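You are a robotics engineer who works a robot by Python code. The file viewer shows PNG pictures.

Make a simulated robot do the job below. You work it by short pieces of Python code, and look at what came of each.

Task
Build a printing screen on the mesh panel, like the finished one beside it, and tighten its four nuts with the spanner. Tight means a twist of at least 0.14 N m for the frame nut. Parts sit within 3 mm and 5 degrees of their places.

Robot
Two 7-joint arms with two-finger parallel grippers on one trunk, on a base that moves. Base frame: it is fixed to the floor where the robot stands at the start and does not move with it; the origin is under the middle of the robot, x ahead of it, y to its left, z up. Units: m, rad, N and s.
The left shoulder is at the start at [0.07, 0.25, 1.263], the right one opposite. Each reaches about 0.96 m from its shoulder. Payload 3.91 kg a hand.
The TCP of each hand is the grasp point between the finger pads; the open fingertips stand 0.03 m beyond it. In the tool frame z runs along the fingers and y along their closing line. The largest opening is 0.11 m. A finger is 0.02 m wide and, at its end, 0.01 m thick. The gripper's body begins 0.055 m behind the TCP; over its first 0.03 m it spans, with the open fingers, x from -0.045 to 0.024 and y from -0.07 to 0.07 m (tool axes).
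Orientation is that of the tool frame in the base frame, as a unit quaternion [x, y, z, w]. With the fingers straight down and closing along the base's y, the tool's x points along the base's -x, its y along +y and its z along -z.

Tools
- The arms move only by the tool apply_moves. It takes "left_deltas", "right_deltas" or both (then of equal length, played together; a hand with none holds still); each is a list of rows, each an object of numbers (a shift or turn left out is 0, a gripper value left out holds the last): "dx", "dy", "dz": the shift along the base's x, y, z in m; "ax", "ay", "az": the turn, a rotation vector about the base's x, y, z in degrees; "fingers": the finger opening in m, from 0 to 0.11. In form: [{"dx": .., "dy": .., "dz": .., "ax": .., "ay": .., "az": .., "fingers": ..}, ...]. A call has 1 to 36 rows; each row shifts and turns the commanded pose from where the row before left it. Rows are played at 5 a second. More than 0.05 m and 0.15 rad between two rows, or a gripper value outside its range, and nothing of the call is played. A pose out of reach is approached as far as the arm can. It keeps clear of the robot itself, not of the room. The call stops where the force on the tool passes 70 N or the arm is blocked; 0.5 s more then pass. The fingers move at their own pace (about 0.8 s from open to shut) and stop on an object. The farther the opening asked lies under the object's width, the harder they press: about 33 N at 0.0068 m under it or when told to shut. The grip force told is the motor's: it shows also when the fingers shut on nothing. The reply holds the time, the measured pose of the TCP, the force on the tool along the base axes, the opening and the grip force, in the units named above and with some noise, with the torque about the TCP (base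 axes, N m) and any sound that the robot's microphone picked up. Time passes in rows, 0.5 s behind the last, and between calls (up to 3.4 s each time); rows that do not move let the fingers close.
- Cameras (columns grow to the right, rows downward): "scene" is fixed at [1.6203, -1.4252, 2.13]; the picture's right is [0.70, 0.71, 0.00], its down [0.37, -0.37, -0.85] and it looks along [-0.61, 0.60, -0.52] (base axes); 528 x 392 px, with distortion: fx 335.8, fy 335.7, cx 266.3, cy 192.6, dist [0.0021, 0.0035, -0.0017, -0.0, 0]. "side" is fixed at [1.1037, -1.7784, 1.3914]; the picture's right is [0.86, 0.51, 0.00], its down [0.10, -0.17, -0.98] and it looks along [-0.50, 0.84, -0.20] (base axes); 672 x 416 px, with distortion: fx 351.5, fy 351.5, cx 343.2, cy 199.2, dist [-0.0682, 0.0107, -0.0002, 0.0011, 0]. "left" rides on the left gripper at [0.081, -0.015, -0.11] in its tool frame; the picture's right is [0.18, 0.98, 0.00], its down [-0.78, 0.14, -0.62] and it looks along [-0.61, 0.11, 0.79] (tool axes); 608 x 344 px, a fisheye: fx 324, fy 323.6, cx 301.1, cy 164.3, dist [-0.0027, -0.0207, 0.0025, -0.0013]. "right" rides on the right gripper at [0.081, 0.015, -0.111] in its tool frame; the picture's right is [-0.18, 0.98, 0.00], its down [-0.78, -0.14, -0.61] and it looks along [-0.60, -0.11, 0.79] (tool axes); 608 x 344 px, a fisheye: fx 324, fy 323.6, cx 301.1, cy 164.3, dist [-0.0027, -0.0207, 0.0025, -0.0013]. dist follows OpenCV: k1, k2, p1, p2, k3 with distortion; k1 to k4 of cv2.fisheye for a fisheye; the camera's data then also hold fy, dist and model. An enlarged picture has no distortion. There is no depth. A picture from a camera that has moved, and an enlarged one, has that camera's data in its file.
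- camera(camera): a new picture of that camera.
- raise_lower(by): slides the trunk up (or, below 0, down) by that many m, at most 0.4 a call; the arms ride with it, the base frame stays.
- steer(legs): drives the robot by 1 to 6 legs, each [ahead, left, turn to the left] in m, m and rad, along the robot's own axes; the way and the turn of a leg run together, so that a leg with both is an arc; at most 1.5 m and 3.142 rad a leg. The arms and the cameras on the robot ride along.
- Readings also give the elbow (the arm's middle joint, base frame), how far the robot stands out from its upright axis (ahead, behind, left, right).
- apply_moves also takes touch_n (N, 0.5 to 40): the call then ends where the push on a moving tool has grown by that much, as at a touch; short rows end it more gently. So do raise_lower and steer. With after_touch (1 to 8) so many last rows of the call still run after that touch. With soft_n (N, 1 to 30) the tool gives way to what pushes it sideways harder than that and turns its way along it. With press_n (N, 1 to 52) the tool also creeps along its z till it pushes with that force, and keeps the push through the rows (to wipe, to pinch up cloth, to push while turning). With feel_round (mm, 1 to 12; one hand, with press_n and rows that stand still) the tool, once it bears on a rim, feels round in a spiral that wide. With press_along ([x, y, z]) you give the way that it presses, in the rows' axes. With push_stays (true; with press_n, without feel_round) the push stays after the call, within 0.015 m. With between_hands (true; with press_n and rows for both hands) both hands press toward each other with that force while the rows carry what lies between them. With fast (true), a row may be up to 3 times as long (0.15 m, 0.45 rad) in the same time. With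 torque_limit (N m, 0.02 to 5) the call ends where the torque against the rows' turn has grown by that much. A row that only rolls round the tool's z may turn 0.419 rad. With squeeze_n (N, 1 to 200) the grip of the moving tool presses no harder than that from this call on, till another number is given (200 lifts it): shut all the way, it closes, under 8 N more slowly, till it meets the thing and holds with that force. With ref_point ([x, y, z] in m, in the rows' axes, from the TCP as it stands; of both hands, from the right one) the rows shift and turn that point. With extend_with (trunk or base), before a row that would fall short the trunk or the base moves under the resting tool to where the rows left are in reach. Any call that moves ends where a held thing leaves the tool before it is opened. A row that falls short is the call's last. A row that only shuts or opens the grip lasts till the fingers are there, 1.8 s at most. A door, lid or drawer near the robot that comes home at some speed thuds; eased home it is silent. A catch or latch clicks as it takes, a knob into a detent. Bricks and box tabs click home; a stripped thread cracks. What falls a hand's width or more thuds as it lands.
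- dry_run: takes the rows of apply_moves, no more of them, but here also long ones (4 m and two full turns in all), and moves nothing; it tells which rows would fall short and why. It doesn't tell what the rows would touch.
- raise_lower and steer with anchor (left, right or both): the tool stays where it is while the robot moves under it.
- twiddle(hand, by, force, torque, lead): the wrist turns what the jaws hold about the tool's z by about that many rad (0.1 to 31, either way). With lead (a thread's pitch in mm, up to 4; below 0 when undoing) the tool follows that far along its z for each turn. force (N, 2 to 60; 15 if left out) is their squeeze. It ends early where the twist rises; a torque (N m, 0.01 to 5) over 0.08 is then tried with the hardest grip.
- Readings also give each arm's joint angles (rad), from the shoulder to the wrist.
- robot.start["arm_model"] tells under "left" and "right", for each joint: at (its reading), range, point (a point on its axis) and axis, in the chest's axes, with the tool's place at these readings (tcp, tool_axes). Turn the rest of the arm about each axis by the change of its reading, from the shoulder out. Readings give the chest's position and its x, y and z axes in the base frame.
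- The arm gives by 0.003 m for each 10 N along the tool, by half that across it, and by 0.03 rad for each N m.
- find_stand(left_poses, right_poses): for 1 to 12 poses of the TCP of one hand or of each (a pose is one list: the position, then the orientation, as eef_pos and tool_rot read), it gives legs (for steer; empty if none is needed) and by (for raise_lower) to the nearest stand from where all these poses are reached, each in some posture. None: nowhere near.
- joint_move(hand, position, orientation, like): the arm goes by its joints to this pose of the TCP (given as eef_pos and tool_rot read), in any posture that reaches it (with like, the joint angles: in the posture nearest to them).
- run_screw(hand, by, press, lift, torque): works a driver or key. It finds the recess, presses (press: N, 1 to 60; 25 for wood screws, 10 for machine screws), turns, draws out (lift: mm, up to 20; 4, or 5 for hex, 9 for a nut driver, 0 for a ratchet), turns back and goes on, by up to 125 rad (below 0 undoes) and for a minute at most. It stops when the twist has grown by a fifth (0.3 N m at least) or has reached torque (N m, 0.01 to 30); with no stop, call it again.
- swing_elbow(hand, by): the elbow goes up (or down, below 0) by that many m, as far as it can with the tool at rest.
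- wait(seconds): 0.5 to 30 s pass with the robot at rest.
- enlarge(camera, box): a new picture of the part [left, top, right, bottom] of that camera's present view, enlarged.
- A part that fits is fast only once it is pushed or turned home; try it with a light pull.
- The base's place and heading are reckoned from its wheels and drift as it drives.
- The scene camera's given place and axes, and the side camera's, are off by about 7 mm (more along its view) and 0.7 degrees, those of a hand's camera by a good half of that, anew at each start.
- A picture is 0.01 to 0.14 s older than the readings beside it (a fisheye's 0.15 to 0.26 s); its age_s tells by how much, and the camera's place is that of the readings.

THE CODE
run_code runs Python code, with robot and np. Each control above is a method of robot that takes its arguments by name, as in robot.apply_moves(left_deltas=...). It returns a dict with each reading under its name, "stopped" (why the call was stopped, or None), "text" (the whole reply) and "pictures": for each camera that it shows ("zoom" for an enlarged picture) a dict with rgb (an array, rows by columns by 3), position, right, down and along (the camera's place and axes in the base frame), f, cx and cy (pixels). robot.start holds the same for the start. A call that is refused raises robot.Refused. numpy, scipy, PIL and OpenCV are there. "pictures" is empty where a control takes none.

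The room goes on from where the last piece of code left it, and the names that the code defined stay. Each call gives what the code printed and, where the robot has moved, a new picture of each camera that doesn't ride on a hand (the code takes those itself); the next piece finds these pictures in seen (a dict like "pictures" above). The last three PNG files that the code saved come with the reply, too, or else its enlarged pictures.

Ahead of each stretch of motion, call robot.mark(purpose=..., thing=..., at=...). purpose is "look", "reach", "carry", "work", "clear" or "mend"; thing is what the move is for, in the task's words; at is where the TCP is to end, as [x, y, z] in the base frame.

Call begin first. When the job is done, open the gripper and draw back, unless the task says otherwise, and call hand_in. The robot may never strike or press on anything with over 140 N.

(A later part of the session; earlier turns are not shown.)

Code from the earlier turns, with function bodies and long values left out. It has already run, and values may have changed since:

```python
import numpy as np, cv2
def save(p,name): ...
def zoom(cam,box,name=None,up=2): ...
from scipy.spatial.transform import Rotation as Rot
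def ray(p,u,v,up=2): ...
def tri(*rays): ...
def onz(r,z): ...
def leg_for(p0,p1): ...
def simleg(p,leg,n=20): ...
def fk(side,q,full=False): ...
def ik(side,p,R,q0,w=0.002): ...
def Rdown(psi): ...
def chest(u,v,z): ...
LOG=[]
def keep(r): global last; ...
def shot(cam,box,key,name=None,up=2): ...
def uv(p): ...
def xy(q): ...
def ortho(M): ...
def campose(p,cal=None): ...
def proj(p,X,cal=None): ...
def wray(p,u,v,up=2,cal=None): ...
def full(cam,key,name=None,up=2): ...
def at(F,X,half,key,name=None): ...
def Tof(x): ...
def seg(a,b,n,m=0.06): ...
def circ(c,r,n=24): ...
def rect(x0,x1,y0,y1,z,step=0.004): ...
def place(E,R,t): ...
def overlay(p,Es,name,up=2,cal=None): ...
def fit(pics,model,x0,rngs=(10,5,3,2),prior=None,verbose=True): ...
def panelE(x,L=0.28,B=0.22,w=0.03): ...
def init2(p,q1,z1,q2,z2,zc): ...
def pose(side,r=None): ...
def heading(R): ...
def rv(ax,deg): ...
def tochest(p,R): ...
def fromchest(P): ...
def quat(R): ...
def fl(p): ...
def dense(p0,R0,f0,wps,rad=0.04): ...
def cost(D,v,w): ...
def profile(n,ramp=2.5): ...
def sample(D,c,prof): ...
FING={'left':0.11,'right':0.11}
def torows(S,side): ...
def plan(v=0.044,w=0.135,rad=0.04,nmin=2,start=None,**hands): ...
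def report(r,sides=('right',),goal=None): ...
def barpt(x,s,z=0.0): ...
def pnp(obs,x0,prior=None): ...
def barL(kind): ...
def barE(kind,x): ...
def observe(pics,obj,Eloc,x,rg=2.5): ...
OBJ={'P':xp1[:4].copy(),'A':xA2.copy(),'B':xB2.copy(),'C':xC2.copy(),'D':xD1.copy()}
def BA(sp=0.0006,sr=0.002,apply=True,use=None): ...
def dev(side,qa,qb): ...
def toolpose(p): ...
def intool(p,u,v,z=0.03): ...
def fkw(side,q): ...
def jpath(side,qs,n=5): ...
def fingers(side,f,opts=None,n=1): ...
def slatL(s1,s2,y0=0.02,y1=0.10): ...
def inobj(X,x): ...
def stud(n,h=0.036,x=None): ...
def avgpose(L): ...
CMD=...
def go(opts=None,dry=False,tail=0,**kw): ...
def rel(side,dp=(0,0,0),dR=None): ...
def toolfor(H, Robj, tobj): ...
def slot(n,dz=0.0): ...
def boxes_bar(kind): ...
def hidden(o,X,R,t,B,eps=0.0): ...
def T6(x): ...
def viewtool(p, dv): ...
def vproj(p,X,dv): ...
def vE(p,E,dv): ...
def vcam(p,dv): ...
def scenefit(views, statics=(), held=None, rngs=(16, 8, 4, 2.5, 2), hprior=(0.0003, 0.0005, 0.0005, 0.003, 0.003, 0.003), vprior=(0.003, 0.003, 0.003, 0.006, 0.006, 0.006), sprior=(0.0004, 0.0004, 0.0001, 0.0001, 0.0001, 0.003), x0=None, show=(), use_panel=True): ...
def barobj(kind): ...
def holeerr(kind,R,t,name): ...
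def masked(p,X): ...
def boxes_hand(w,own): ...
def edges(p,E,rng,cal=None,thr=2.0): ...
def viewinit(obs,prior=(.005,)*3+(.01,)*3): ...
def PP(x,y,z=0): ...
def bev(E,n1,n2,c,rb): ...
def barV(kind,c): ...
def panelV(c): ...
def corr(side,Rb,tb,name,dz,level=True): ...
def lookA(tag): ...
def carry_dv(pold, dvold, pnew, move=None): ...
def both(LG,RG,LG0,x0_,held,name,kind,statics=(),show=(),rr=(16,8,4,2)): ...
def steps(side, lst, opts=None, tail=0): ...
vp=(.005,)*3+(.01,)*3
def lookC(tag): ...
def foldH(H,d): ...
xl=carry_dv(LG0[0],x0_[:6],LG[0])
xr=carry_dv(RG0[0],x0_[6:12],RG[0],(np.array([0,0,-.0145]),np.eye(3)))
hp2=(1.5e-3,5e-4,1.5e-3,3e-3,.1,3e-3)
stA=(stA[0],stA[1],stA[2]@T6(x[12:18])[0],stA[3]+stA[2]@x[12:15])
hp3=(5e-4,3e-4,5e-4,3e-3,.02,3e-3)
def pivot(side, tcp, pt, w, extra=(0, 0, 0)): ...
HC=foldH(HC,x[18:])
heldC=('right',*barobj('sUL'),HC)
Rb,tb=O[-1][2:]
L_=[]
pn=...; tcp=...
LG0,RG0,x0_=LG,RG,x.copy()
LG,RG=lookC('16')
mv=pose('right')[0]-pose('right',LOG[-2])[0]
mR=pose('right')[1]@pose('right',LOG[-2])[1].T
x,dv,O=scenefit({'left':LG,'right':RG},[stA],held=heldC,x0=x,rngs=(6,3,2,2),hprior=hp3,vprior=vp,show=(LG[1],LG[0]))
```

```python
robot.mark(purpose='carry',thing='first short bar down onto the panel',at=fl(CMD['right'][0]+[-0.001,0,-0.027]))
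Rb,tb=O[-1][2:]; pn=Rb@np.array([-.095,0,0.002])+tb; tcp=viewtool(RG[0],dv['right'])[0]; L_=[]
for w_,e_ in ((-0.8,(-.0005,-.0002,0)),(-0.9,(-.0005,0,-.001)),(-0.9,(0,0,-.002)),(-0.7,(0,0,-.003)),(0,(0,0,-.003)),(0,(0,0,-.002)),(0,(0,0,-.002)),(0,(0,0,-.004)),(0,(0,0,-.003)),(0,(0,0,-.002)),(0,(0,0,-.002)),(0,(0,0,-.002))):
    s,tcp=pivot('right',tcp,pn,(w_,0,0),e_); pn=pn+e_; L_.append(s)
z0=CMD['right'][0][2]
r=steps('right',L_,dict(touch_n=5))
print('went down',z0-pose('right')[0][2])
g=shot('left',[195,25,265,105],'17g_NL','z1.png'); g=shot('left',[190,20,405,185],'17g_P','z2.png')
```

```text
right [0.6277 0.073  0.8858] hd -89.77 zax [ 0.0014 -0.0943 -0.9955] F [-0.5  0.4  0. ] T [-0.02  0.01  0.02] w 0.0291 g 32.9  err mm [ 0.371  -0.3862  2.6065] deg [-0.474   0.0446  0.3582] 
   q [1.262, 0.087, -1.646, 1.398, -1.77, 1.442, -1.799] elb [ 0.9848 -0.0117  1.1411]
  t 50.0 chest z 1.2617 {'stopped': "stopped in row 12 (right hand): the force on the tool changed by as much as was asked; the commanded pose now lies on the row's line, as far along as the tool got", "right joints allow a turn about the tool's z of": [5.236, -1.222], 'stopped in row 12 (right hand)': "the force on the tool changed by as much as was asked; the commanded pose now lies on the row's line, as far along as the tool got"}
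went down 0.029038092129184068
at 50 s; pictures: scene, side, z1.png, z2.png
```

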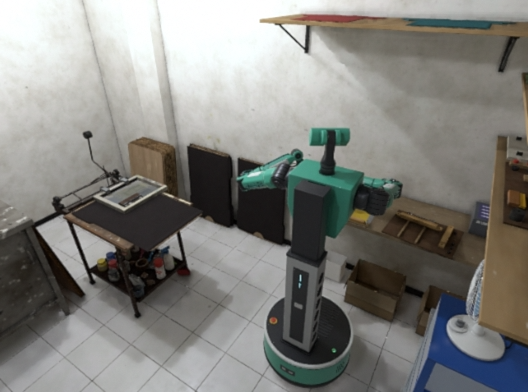

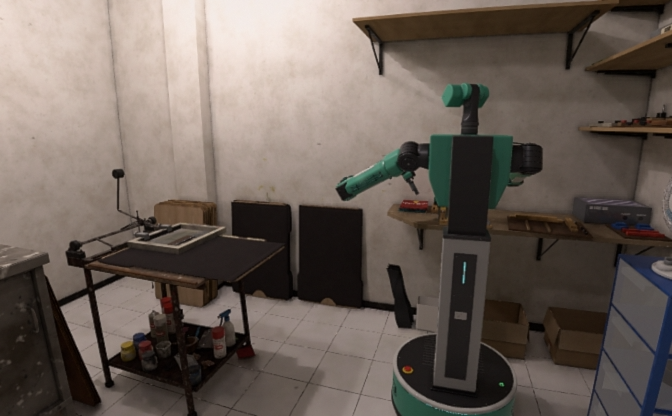

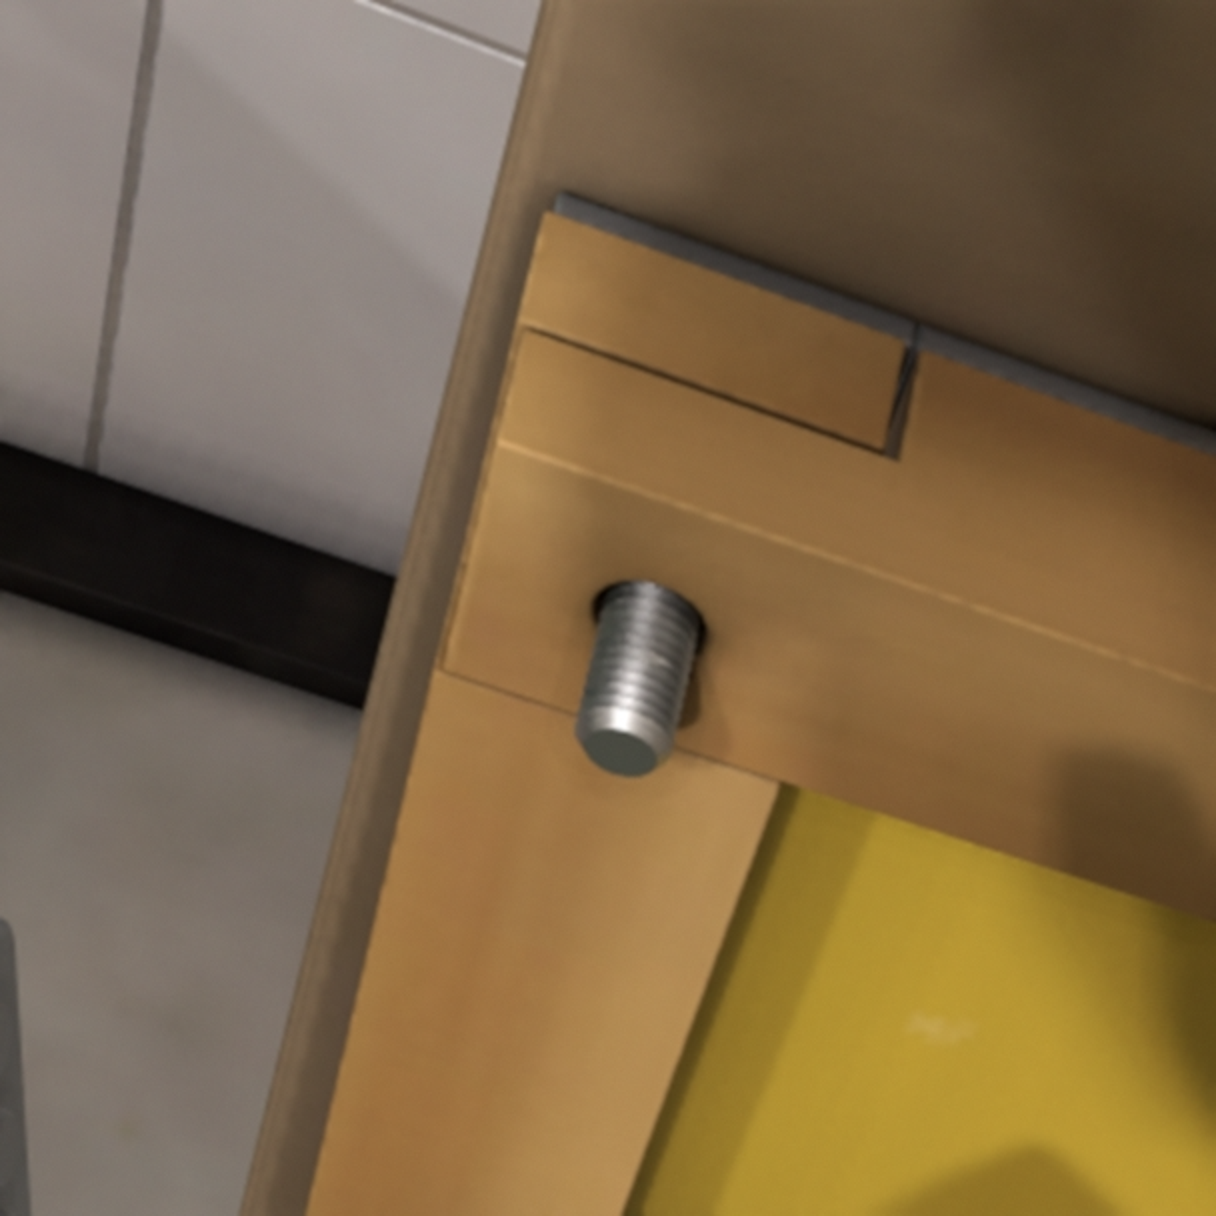

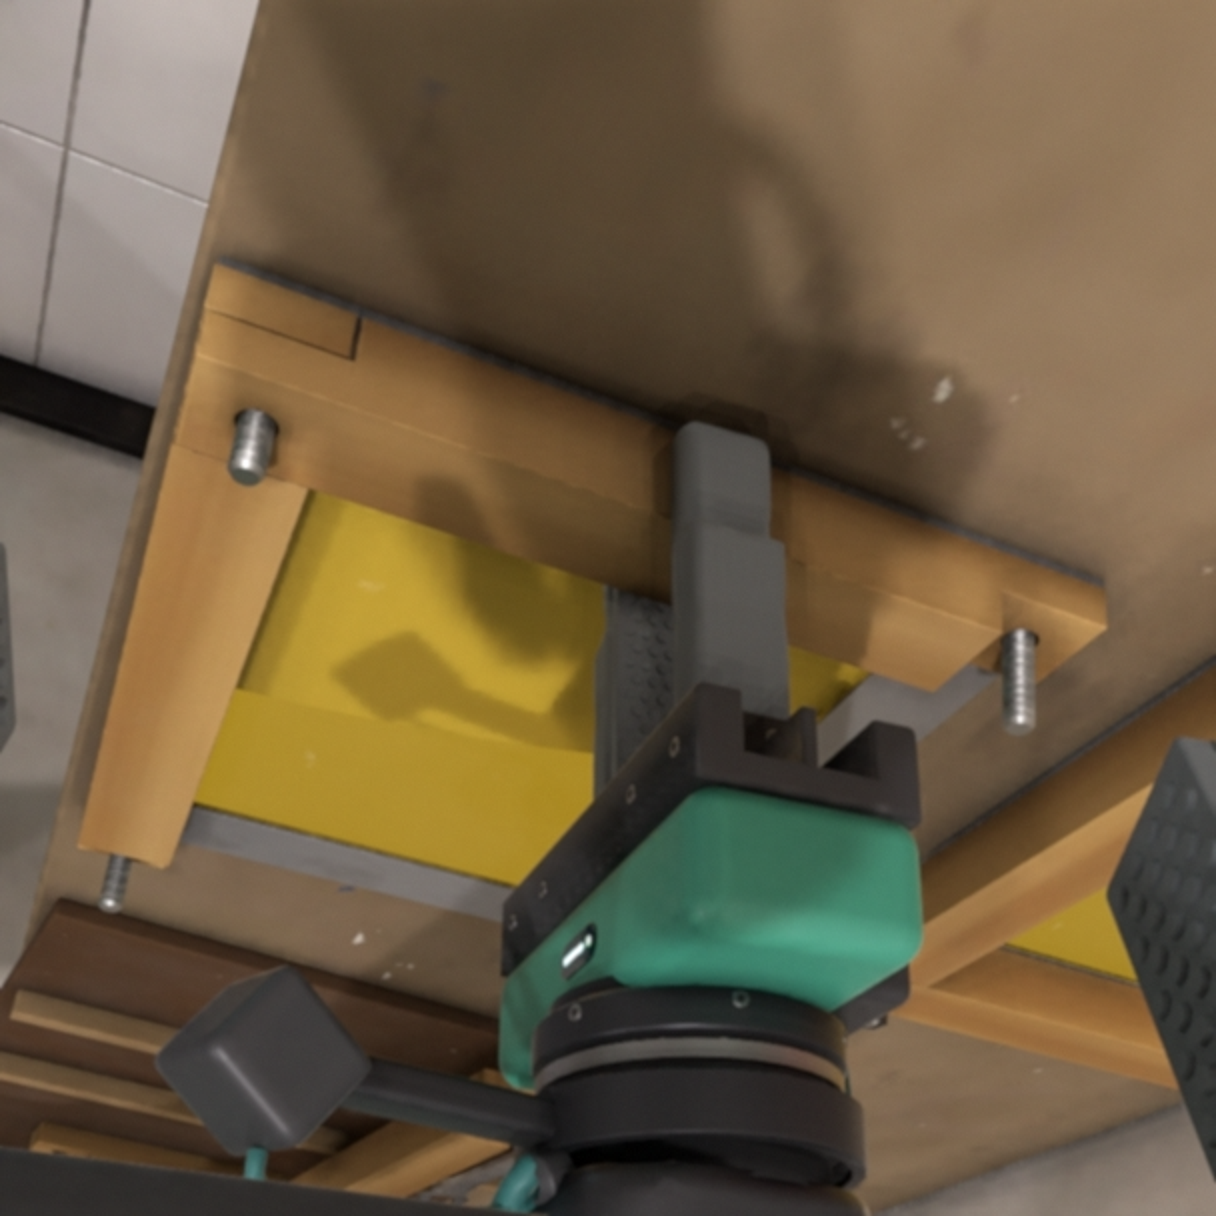

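```python
for i,r_ in enumerate(LOG):
    C=np.array(r_['chest axes']); pf,Rf=fk('right',r_['right_joint angles']); pw=uv(np.array(r_['chest position'])+pf@C)
    print(i,r_['time'],'read',(pose('right',r_)[0]*1e3).round(1),'fk',(pw*1e3).round(1),'fk chest',(pf*1e3).round(1),'elb',(uv(r_['right_elbow'])*1e3).round(1),'chest',(uv(r_['chest position'])*1e3).round(1),r_['right_joint angles'])
q=np.array(LOG[-5]['right_joint angles']); p,R,P,A=fk('right',q,True); C=np.array(last['chest axes'])
print('J (mm per mrad)'); print(np.array([uv(np.cross(A[i],p-P[i])@C) for i in range(7)]).round(2))
```

```text
0 7.0 read [ 688.1   37.  1181.3] fk [ 688.8   31.6 1183.3] fk chest [490.5  26.9 -77.3] elb [1031.2    6.4 1229.6] chest [ 721.6 -458.2 1262.6] [1.466, 0.201, -1.161, 1.768, -1.604, 1.976, -1.599]
1 11.3 read [1045.6  -21.6 1096.4] fk [1045.5  -25.7 1096.9] fk chest [ 429.2 -327.  -163.8] elb [1345.4 -244.8 1260.4] chest [ 723.8 -458.2 1262.5] [1.518, 1.255, -1.436, 2.241, -1.532, 1.641, -0.449]
2 13.2 read [1130.5  -32.8  929.2] fk [1129.7  -36.4  931.2] fk chest [ 419.5 -410.7 -333.4] elb [1362.4 -300.2 1234.1] chest [ 724.3 -459.6 1266.6] [1.215, 1.391, -1.609, 2.114, -1.836, 1.274, -0.672]
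3 15.9 read [1128.3  -30.1  902.1] fk [1130.3  -35.1  904.6] fk chest [ 420.9 -410.8 -359. ] elb [1356.3 -292.1 1225.8] chest [ 724.9 -459.7 1265.4] [1.173, 1.365, -1.628, 2.08, -1.874, 1.227, -0.663]
4 16.8 read [1130.   -30.3  903.5] fk [1131.   -35.5  904.3] fk chest [ 420.5 -411.5 -359.3] elb [1356.9 -294.8 1225.7] chest [ 725.  -459.8 1265.4] [1.171, 1.367, -1.627, 2.08, -1.874, 1.225, -0.658]
5 21.5 read [1128.7  -30.7  903.1] fk [1129.3  -35.   905.6] fk chest [ 422.  -411.6 -361. ] elb [1357.3 -292.6 1227.5] chest [ 722.8 -460.8 1267.9] [1.169, 1.363, -1.628, 2.075, -1.878, 1.222, -0.658]
6 25.4 read [755.1 -24.8 929.7] fk [756.6 -27.9 932.9] fk chest [ 432.2  -39.4 -332.6] elb [1126.7  -42.2 1145.9] chest [ 722.1 -459.4 1266.9] [1.239, 0.456, -1.62, 2.014, -1.929, 1.525, 0.021]
7 26.1 read [754.5 -24.8 926.8] fk [756.4 -28.6 929.8] fk chest [ 431.5  -39.1 -335.7] elb [1125.   -42.3 1143.9] chest [ 722.1 -459.5 1266.9] [1.234, 0.454, -1.623, 2.011, -1.934, 1.524, 0.028]
8 26.6 read [754.5 -24.8 926.9] fk [755.9 -28.2 930.5] fk chest [ 431.9  -38.7 -335. ] elb [1125.   -42.3 1143.9] chest [ 722.  -459.4 1266.9] [1.234, 0.454, -1.621, 2.011, -1.934, 1.524, 0.028]
9 28.5 read [751.8 -26.1 922.3] fk [752.2 -29.9 925.6] fk chest [ 430.3  -35.1 -339.7] elb [1120.7  -40.2 1141.6] chest [ 722.  -459.4 1266.8] [1.227, 0.445, -1.627, 2.005, -1.943, 1.518, 0.031]
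10 29.0 read [752.1 -25.2 922.4] fk [753.2 -29.1 925.5] fk chest [ 431.1  -36.1 -340. ] elb [1120.7  -40.2 1141.6] chest [ 722.  -459.4 1266.9] [1.227, 0.447, -1.627, 2.004, -1.943, 1.518, 0.03]
11 32.5 read [752.8 -25.5 884.7] fk [753.9 -29.7 888.1] fk chest [ 430.6  -36.6 -377.3] elb [1122.   -48.3 1123.4] chest [ 722.1 -459.5 1266.8] [1.176, 0.442, -1.665, 1.96, -2.005, 1.471, 0.003]
12 33.0 read [753.1 -27.  884.9] fk [753.9 -30.6 888.5] fk chest [ 429.7  -36.7 -377. ] elb [1122.   -48.3 1123.4] chest [ 722.  -459.5 1266.9] [1.176, 0.442, -1.665, 1.962, -2.004, 1.473, 0.005]
13 37.1 read [1147.2   87.6  904.1] fk [1149.1   83.4  907.6] fk chest [ 539.4 -430.9 -360.5] elb [1328.4 -216.6 1202.1] chest [ 724.7 -460.  1269.8] [1.185, 1.159, -1.525, 1.712, -1.768, 1.286, -0.853]
14 37.9 read [1146.9   88.7  904.3] fk [1148.8   84.2  907.6] fk chest [ 540.3 -430.5 -360.5] elb [1328.4 -216.6 1202.1] chest [ 724.8 -460.  1269.8] [1.185, 1.157, -1.524, 1.709, -1.766, 1.286, -0.855]
15 42.6 read [629.3  71.  931.9] fk [630.7  69.1 935.8] fk chest [ 529.6   85.  -323.9] elb [ 991.8   -1.4 1165.2] chest [ 721.5 -458.3 1261.8] [1.33, 0.11, -1.627, 1.506, -1.801, 1.48, -1.709]
16 44.7 read [630.2  72.4 917.4] fk [632.2  69.  919.7] fk chest [ 529.5   83.5 -340. ] elb [ 992.5   -3.9 1155.6] chest [ 721.4 -458.1 1261.8] [1.311, 0.11, -1.644, 1.496, -1.822, 1.459, -1.714]
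17 45.3 read [631.8  71.9 916.8] fk [631.8  68.5 919.4] fk chest [ 528.9   84.  -340.3] elb [ 994.4   -4.7 1154.2] chest [ 721.4 -458.1 1261.8] [1.309, 0.112, -1.642, 1.497, -1.819, 1.454, -1.721]
18 47.0 read [629.5  73.  913. ] fk [630.7  68.  917.4] fk chest [ 528.6   85.1 -342.3] elb [ 992.    -6.  1154.4] chest [ 721.5 -458.3 1261.8] [1.302, 0.108, -1.635, 1.477, -1.794, 1.457, -1.744]
19 50.0 read [627.7  73.  885.8] fk [629.5  69.8 889.3] fk chest [ 530.4   86.3 -370.3] elb [ 984.8  -11.7 1141.1] chest [ 721.5 -458.2 1261.7] [1.262, 0.087, -1.646, 1.398, -1.77, 1.442, -1.799]
J (mm per mrad)
[[-0.    0.33  0.46]
 [ 0.52  0.33 -0.08]
 [-0.21  0.11  0.37]
 [-0.13 -0.36  0.08]
 [-0.03 -0.19  0.  ]
 [ 0.19 -0.03  0.  ]
 [ 0.    0.    0.  ]]
at 50 s; pictures: none, as the robot has not moved
```

```python
XLG=(LG[0],x0_[:6].copy(),LG0[0])
xD=OBJ['D']; RD=Rdown(180+np.degrees(xD[3])); pD=np.array([xD[0],xD[1],0.8920])+RD@np.array([0,0.0009,0])
p0=CMD['right'][0]
wps=[(np.r_[p0[:2],0.975],Rdown(-90)),(pD+[0,0,0.085],RD),(pD,RD)]
robot.mark(purpose='clear',thing='first short bar',at=fl(CMD['right'][0]+[0,0,0.08]))
r=fingers('right',0.042)
go(dry=True,right=wps)
```

```text
right [0.6282 0.0729 0.8858] hd -89.93 zax [ 0.0012 -0.0943 -0.9955] F [0.2 1.1 0.5] T [-0.01  0.    0.02] w 0.0423 g 0.0  
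   q [1.262, 0.087, -1.646, 1.398, -1.77, 1.442, -1.799] elb [ 0.9848 -0.0117  1.1411]
  t 50.6 chest z 1.2618 {'stopped': None, 'left_mean force': [-0.03, -0.2, -0.1], 'right_mean force': [0.02, 0.24, -0.08], "right joints allow a turn about the tool's z of": [5.236, -1.222]}
22 rows every row is in reach
at 51 s; pictures: scene, side
```

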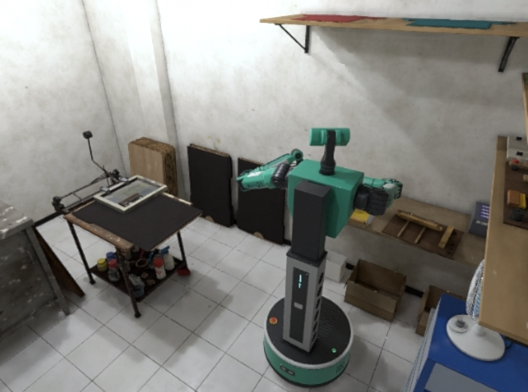

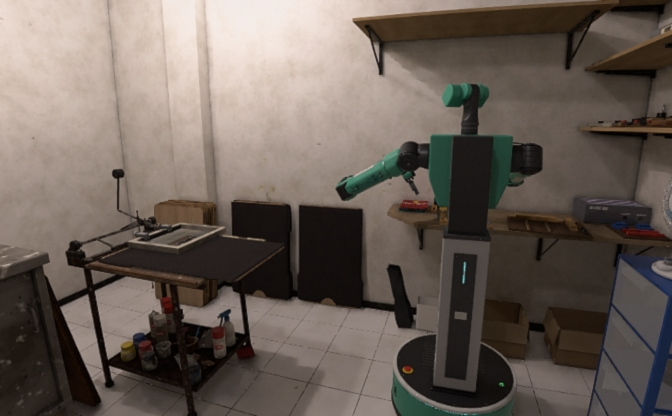

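```python
robot.mark(purpose='reach',thing='second short bar',at=fl(pD))
r=go(right=[(np.r_[p0[:2],0.975],Rdown(-90)),(pD+[-0.04,0,0.10],RD),(pD+[0,0,0.06],RD)],rad=0.04,tail=1)
F=full('right','18_full','r.png')
V18=[shot('right',[215,0,405,210],'18_D'),shot('right',[100,0,260,220],'18_nuts','z1.png'),shot('right',[360,40,560,210],'18_B')]
xD2=fit(V18,lambda x:barE('sLU',x),OBJ['D'],rngs=(14,8,4,2),prior=[1,1e-3,1,1]); print((xD2-OBJ['D'])*1e3)
overlay(V18[0],np.vstack([barE('sLU',xD2),barE('lLL',OBJ['B'])]),'z2.png')
```

```text
right [1.3197 0.082  0.9524] hd -97.29 zax [ 0.  0. -1.] F [0.4 0.1 0.2] T [ 0.02 -0.01  0.02] w 0.0423 g 0.0  err mm [-0.7749 -0.5981  0.4   ] deg [0.    0.    0.072] 
   q [1.321, 1.342, -1.569, 1.48, -1.606, 1.323, -2.859] elb [ 1.3544 -0.28    1.2357]
  t 55.8 chest z 1.2625 {'stopped': None, "right joints allow a turn about the tool's z of": [5.76, 0.0]}
fit [1.3203 0.0857 0.8703 1.4462] n [131, 30, 0] med 0.058
[-1.0053  3.2142 -0.6977  3.8231]
at 56 s; pictures: scene, side, r.png, z1.png, z2.png
```

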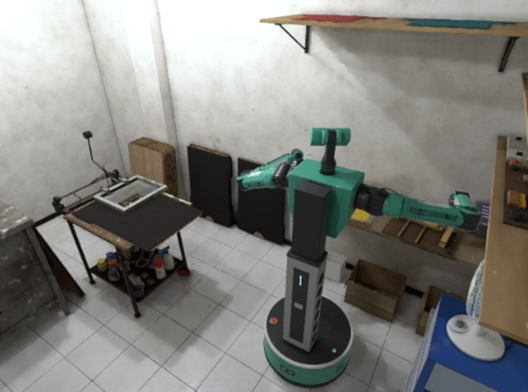

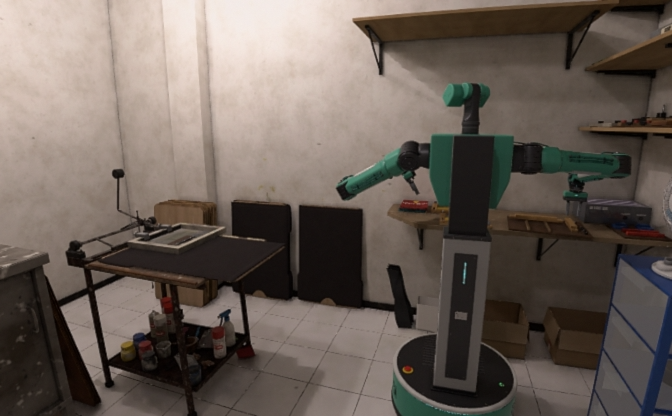

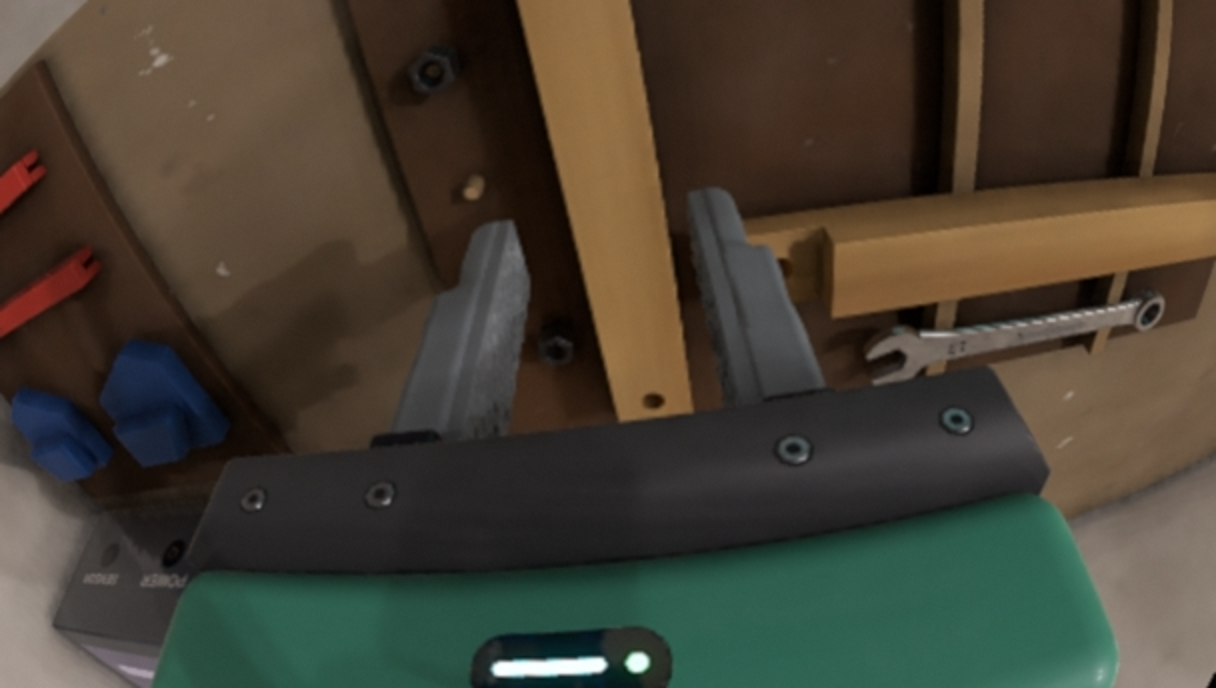

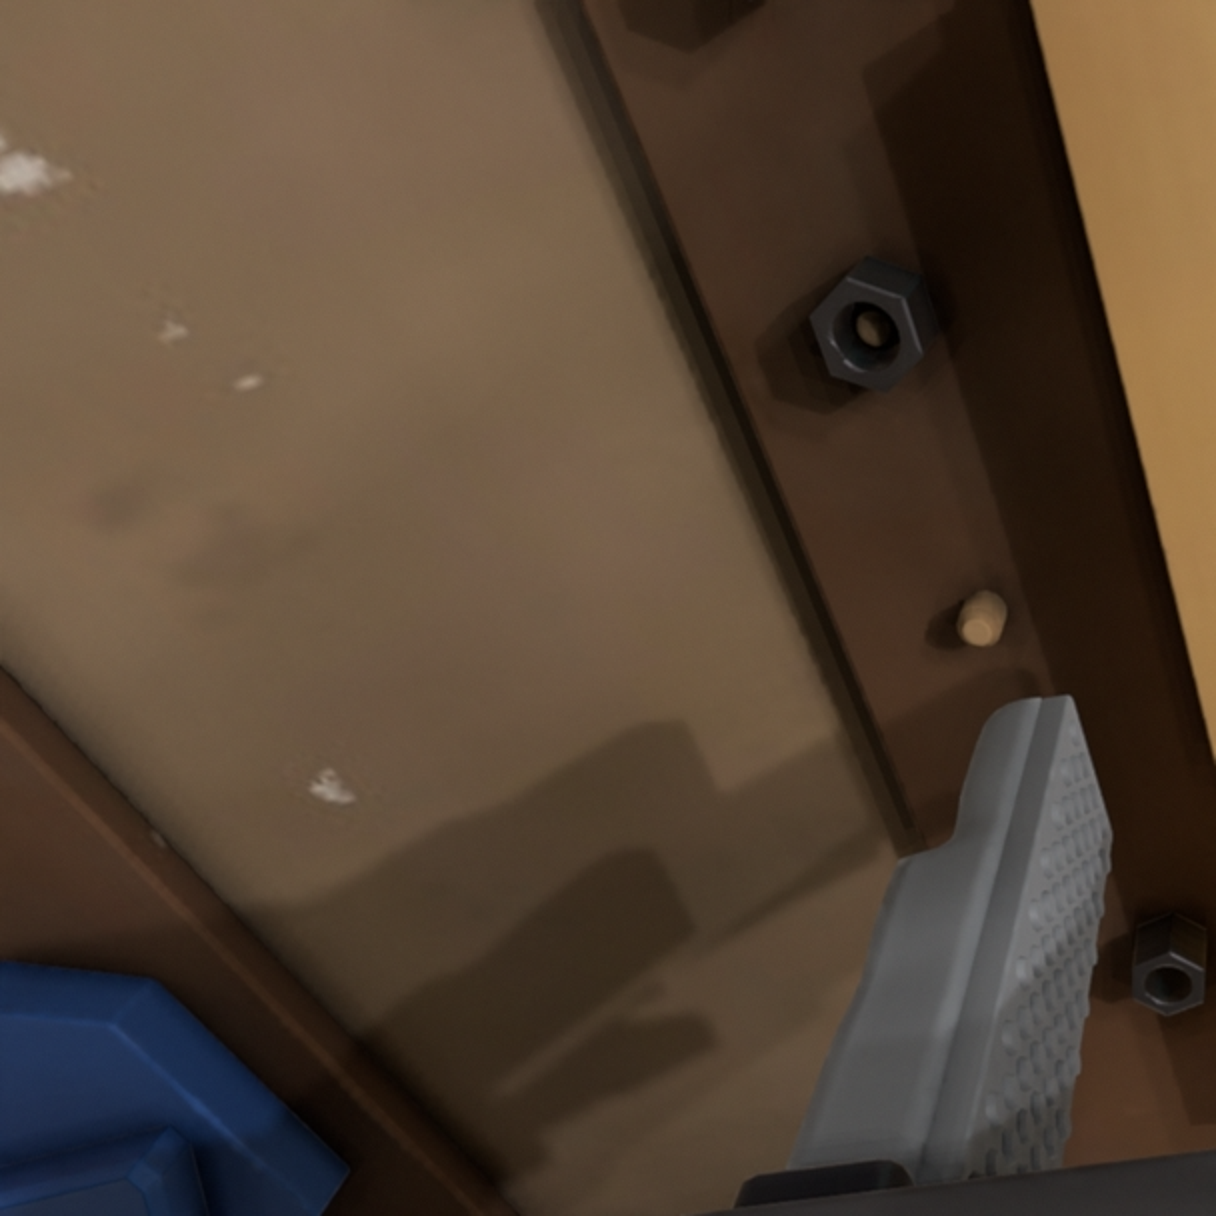

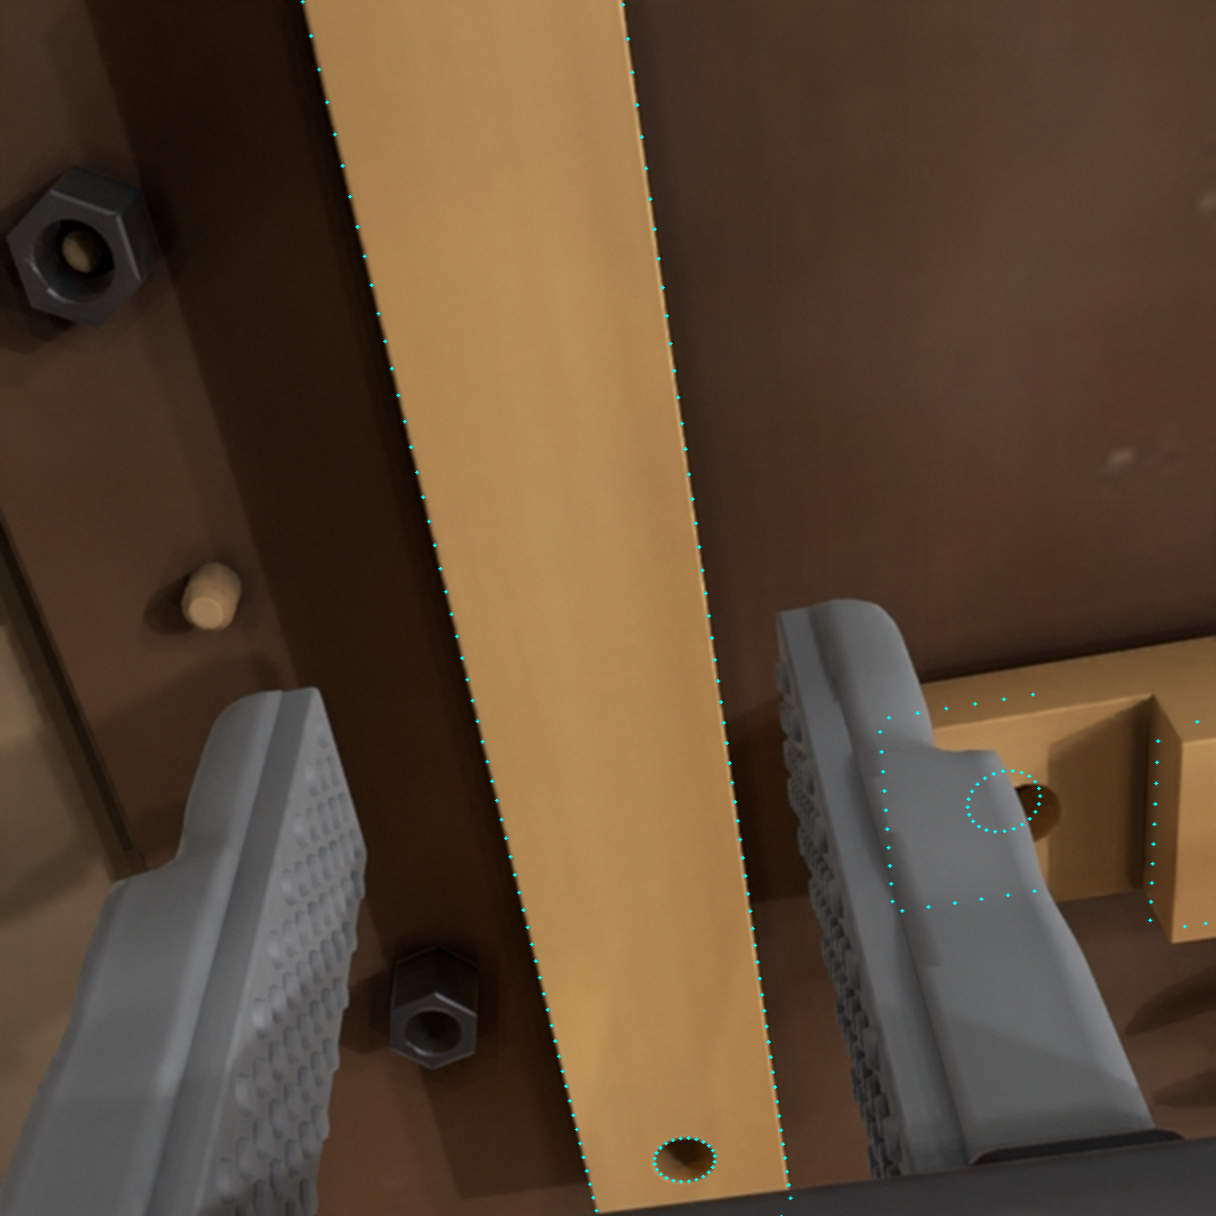

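```python
N18=[shot('right',[192,12,242,62],'18_n3'),shot('right',[255,148,305,198],'18_n4'),shot('right',[425,130,590,200],'18_sp')]
F18=F; t,R=toolpose(F); e=R.T@(xD2[:3]-t); print('bar in tool',e*1e3, np.degrees(xD2[3])-180-heading(R))
d=R@(e-np.array([0,-0.001,0.0215])); g=rel('right',d,rv([0,0,1],np.degrees(xD2[3])-180-heading(R)))
r=go(right=[g],v=0.03); r=fingers('right',0.0)
F=full('right','19_full')
V19=[shot('right',[215,20,405,210],'19_D'),shot('right',[235,0,355,100],'19_D2')]
xs=fit(V19,lambda x:np.vstack([barE('sLU',x)[:126]]),xD2,rngs=(14,8,4,2),prior=[1,1e-4,1,1])
t,R=toolpose(F); print('bar in tool',R.T@(xs[:3]-t)*1e3, np.degrees(xs[3])-180-heading(R))
HD=(R.T@Tof(xs)[0],R.T@(xs[:3]-t))
```

```text
bar in tool [-3.7592  0.4285 82.9465] 0.13208778536143484
right [1.3181 0.0856 0.8921] hd -97.29 zax [ 0.  0. -1.] F [-0.2  0.2  0.1] T [0.01 0.03 0.  ] w 0.0423 g 0.0  err mm [-1.3179 -0.8184  1.5469] deg [ 0.      0.     -0.0601] 
   q [1.222, 1.283, -1.593, 1.405, -1.611, 1.199, -2.871] elb [ 1.3512 -0.2629  1.218 ]
  t 57.3 chest z 1.2625 {'stopped': None, "right joints allow a turn about the tool's z of": [5.76, 0.0]}
right [1.3183 0.0854 0.8919] hd -97.2 zax [-0.0017 -0.0011 -1.    ] F [-0.1 -0.6  0.5] T [ 0.   -0.03  0.02] w 0.0293 g 33.1  
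   q [1.22, 1.283, -1.593, 1.405, -1.609, 1.199, -2.873] elb [ 1.3512 -0.2629  1.218 ]
  t 57.8 chest z 1.2625 {'stopped': None, 'left_mean force': [-0.01, 0.06, -0.11], 'right_mean force': [-0.13, 0.14, -0.14], "right joints allow a turn about the tool's z of": [5.76, 0.0]}
fit [1.3194 0.0857 0.8699 1.4479] n [47, 29] med 0.14
bar in tool [ 0.9301 -0.7871 20.2966] 0.27767701175579873
at 58 s; pictures: scene, side, 209_zoom.png, 213_zoom.png, 214_zoom.png
```

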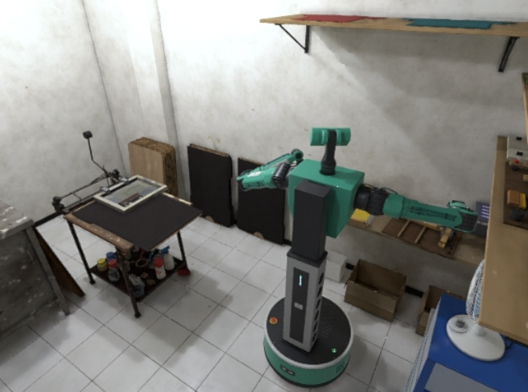

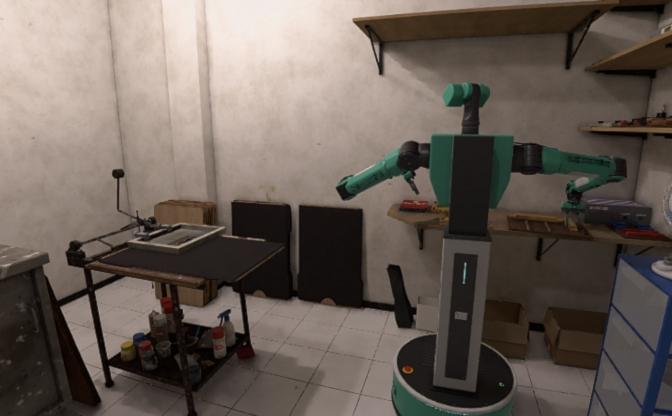

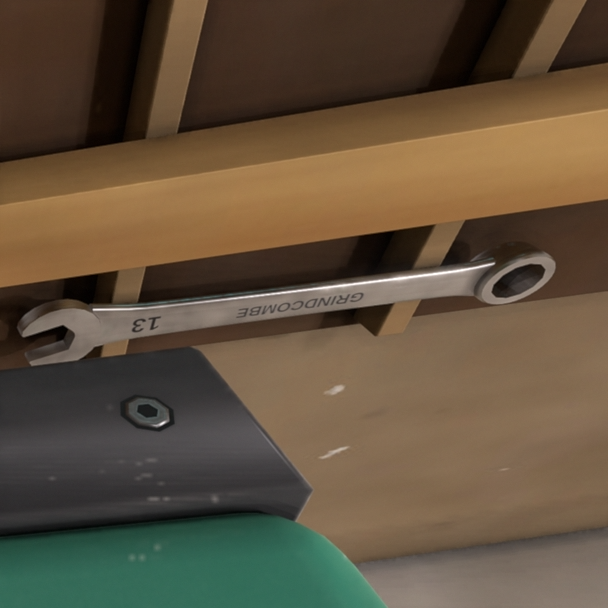

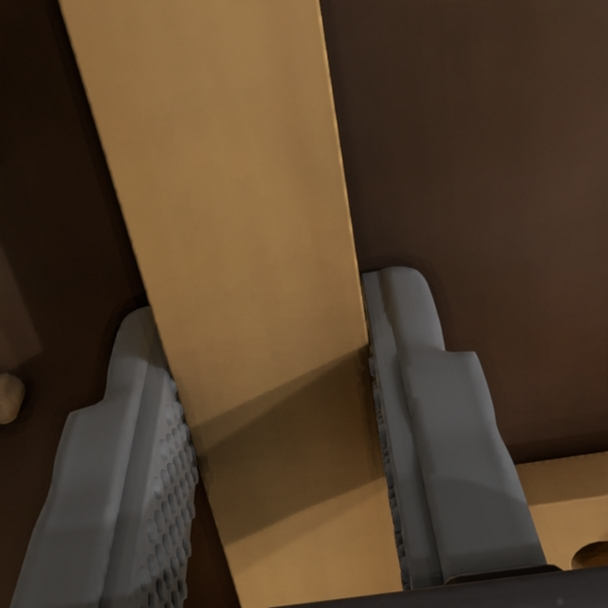

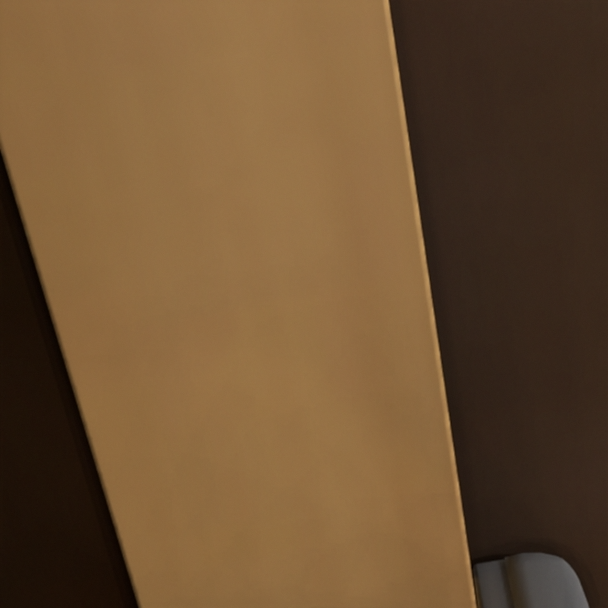

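```python
def go2(side,wps,slow,opts=None,tail=1,dry=False,other=None,**kw):
    # a flowing move, then a few slow rows (work axes) in the same call
    hands={side:wps}; hands.update(other or {})
    rows,goal=plan(start=CMD,**hands,**kw); p,R,f=goal[side]; k=side+'_deltas'
    for s in slow:
        d=xy(np.array(s[:3])); rows[k].append(dict(dx=float(d[0]),dy=float(d[1]),dz=float(d[2]))); p=p+np.array(s[:3])
    n=len(rows[k])+tail
    for kk in rows: rows[kk]+=[{} for _ in range(n-len(rows[kk]))]
    goal[side]=(p,R,f)
    if dry: print(n,'rows',robot.dry_run(**rows)['text']); return
    r=keep(robot.apply_moves(**rows,**(opts or {})))
    for s in goal:
        FING[s]=goal[s][2]; off=np.linalg.norm(pose(s)[0]-goal[s][0])
        CMD[s]=goal[s][:2] if (r['stopped'] is None and off<0.006) else pose(s)
    report(r,tuple(goal),goal); return r
ph,Rh=toolfor(HD,*slot('D',0.045)); ph=ph+[0.002,-0.001,0]; print(ph,heading(Rh))
p0=CMD['right'][0]; ps=ph+[0.005,-0.0025,0.02]
wps=[(p0+[0,0,0.075],None),((p0+ps)/2*[1,1,0]+[0,0,0.985],Rdown(176)),(ps+[0.008,-0.004,0.03],Rh),(ps,Rh)]
slow=[(-.00125,.000625,-.005)]*3+[(-.00075,.000375,-.003),(-.0005,.00025,-.002)]
go2('right',wps,slow,dry=True,w=0.145,rad=0.03)
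```

```text
[0.8838 0.0679 0.9299] 89.46339192098172
32 rows every row is in reach
at 58 s; pictures: scene, side
```

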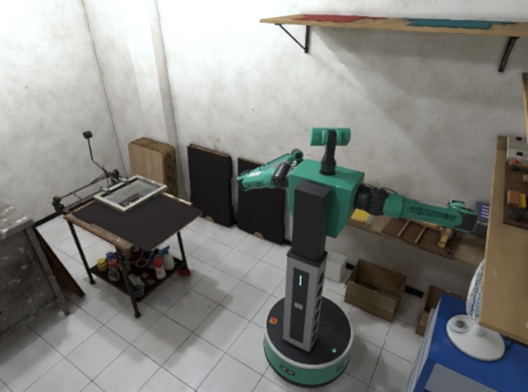

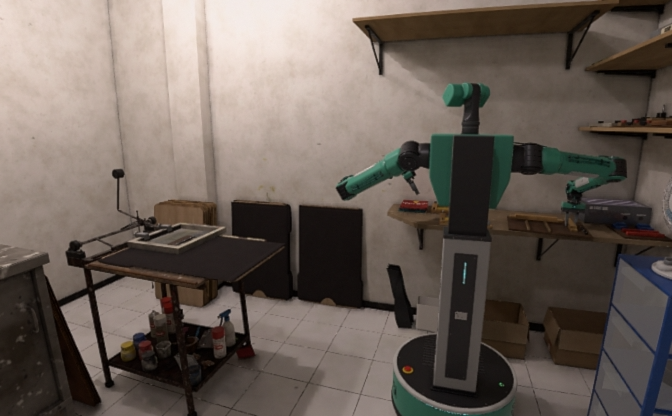

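```python
robot.mark(purpose='carry',thing='second short bar onto the right studs',at=fl(ph-[0.002,-0.001,0.045]))
r=go2('right',wps,slow,w=0.145,rad=0.03)
F=full('right','20_full','r.png'); G=full('left','20g_full','l.png')
```

```text
right [1.2558 0.0816 0.9724] hd -123.05 zax [ 0.0023  0.0052 -1.    ] F [-0.1  0.8  0.2] T [-0.01  0.01 -0.02] w 0.0 g 23.4  err mm [371.9839  13.7144  42.5227] deg [ -0.3281  -0.5186 147.4894] 
   q [1.318, 1.321, -1.522, 1.634, -1.651, 1.374, -2.234] elb [ 1.3517 -0.2702  1.235 ]
  t 59.7 chest z 1.2658 {'stopped': 'stopped in row 8 (right hand): the held thing left the tool; the commanded pose is now the measured one', "right joints allow a turn about the tool's z of": [5.236, -0.698], 'stopped in row 8 (right hand)': 'the held thing left the tool; the commanded pose is now the measured one'}
at 60 s; pictures: scene, side, r.png, l.png
```

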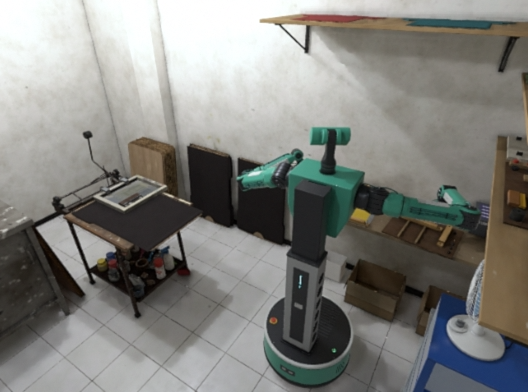

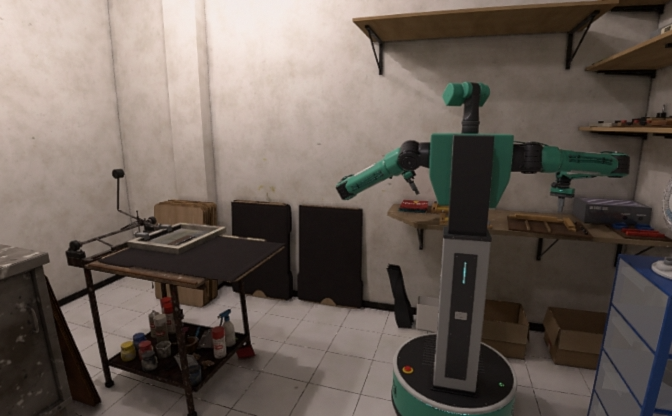

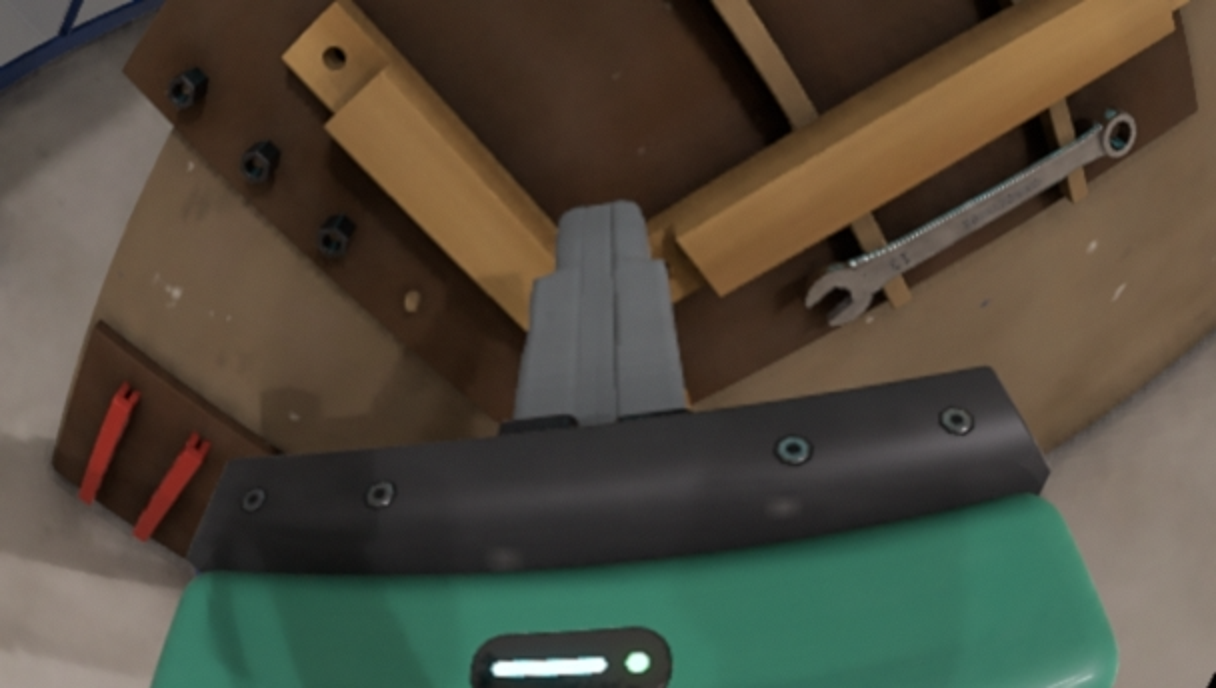

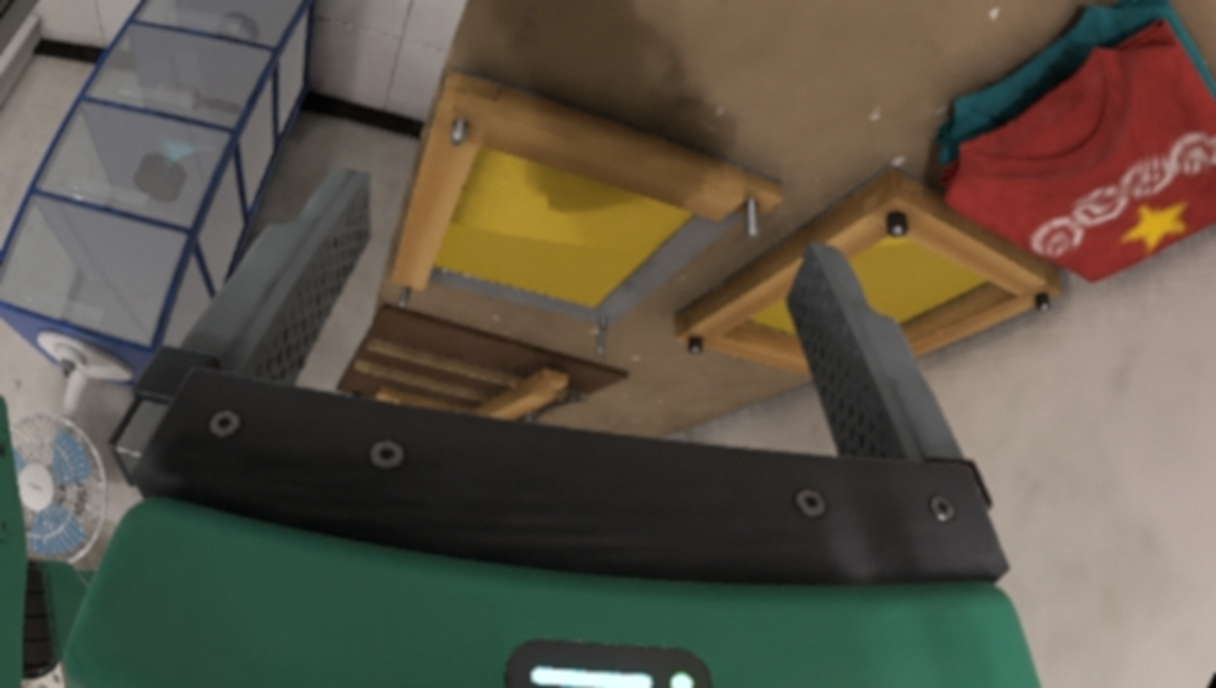

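```python
print(r['text'])
V20=[shot('right',[130,0,290,170],'20_D','z1.png'),shot('right',[320,0,600,170],'20_B')]
xs=fit(V20,lambda x:barE('sLU',x),xD2,rngs=(20,14,8,4,2)); print((xs-xD2)*1e3)
xb=fit(V20,lambda x:barE('lLL',x),OBJ['B'],rngs=(20,14,8,4,2)); print((xb-OBJ['B'])*1e3)
overlay(V20[0],barE('sLU',xs),'z1.png')
Sx=zoom('side',[545,205,605,242],'z2.png'); Sy=zoom('scene',[420,205,470,255],'z3.png')
```

```text
time: 59.7
left_eef_pos: [0.4429, 0.1244, 1.0516]
left_tool_rot: [-0.249, 0.936, 0.064, 0.242]
left_contact_force: [0.5, -0.1, 0.9]
left_torque: [0.01, 0.04, 0.02]
left_width: 0.11
left_grip_force: 0.1
left_joint angles: [0.483, 0.991, -0.389, 2.197, 1.478, -1.541, -0.485]
left_elbow: [0.2088, -0.232, 1.0761]
right_eef_pos: [1.1861, 0.4204, 0.9724]
right_tool_rot: [-0.593, 0.805, 0.002, 0.002]
right_contact_force: [-0.3, 0.7, 0.2]
right_torque: [-0.01, 0.01, -0.02]
right_width: 0.0
right_grip_force: 23.4
right_joint angles: [1.318, 1.321, -1.522, 1.634, -1.651, 1.374, -2.234]
right_elbow: [1.3742, 0.1081, 1.235]
right joints allow a turn about the tool's z of: [5.236, -0.698]
trunk travel left (down, up): [-0.7, 0.24]
robot x, y, heading: [0.8221, -0.246, 1.856]
stands out: [0.59, 0.29, 0.667, 0.7]
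chest position: [0.8222, -0.2455, 1.2658]
chest axes: [[-0.2838, 0.9589, -0.0026], [-0.9589, -0.2838, 0.0012], [0.0004, 0.0029, 1.0]]
stopped in row 8 (right hand): the held thing left the tool; the commanded pose is now the measured one
fit [1.3252 0.0853 0.8698 1.4442] n [45, 1] med 0.105
[ 4.8121 -0.4126 -0.4827 -1.9473]
fit [ 1.1515  0.1461  0.8835 -0.1181] n [0, 231] med 0.061
[-1.1308 -0.5015  1.3282  8.8392]
at 60 s; pictures: z1.png, z2.png, z3.png
```

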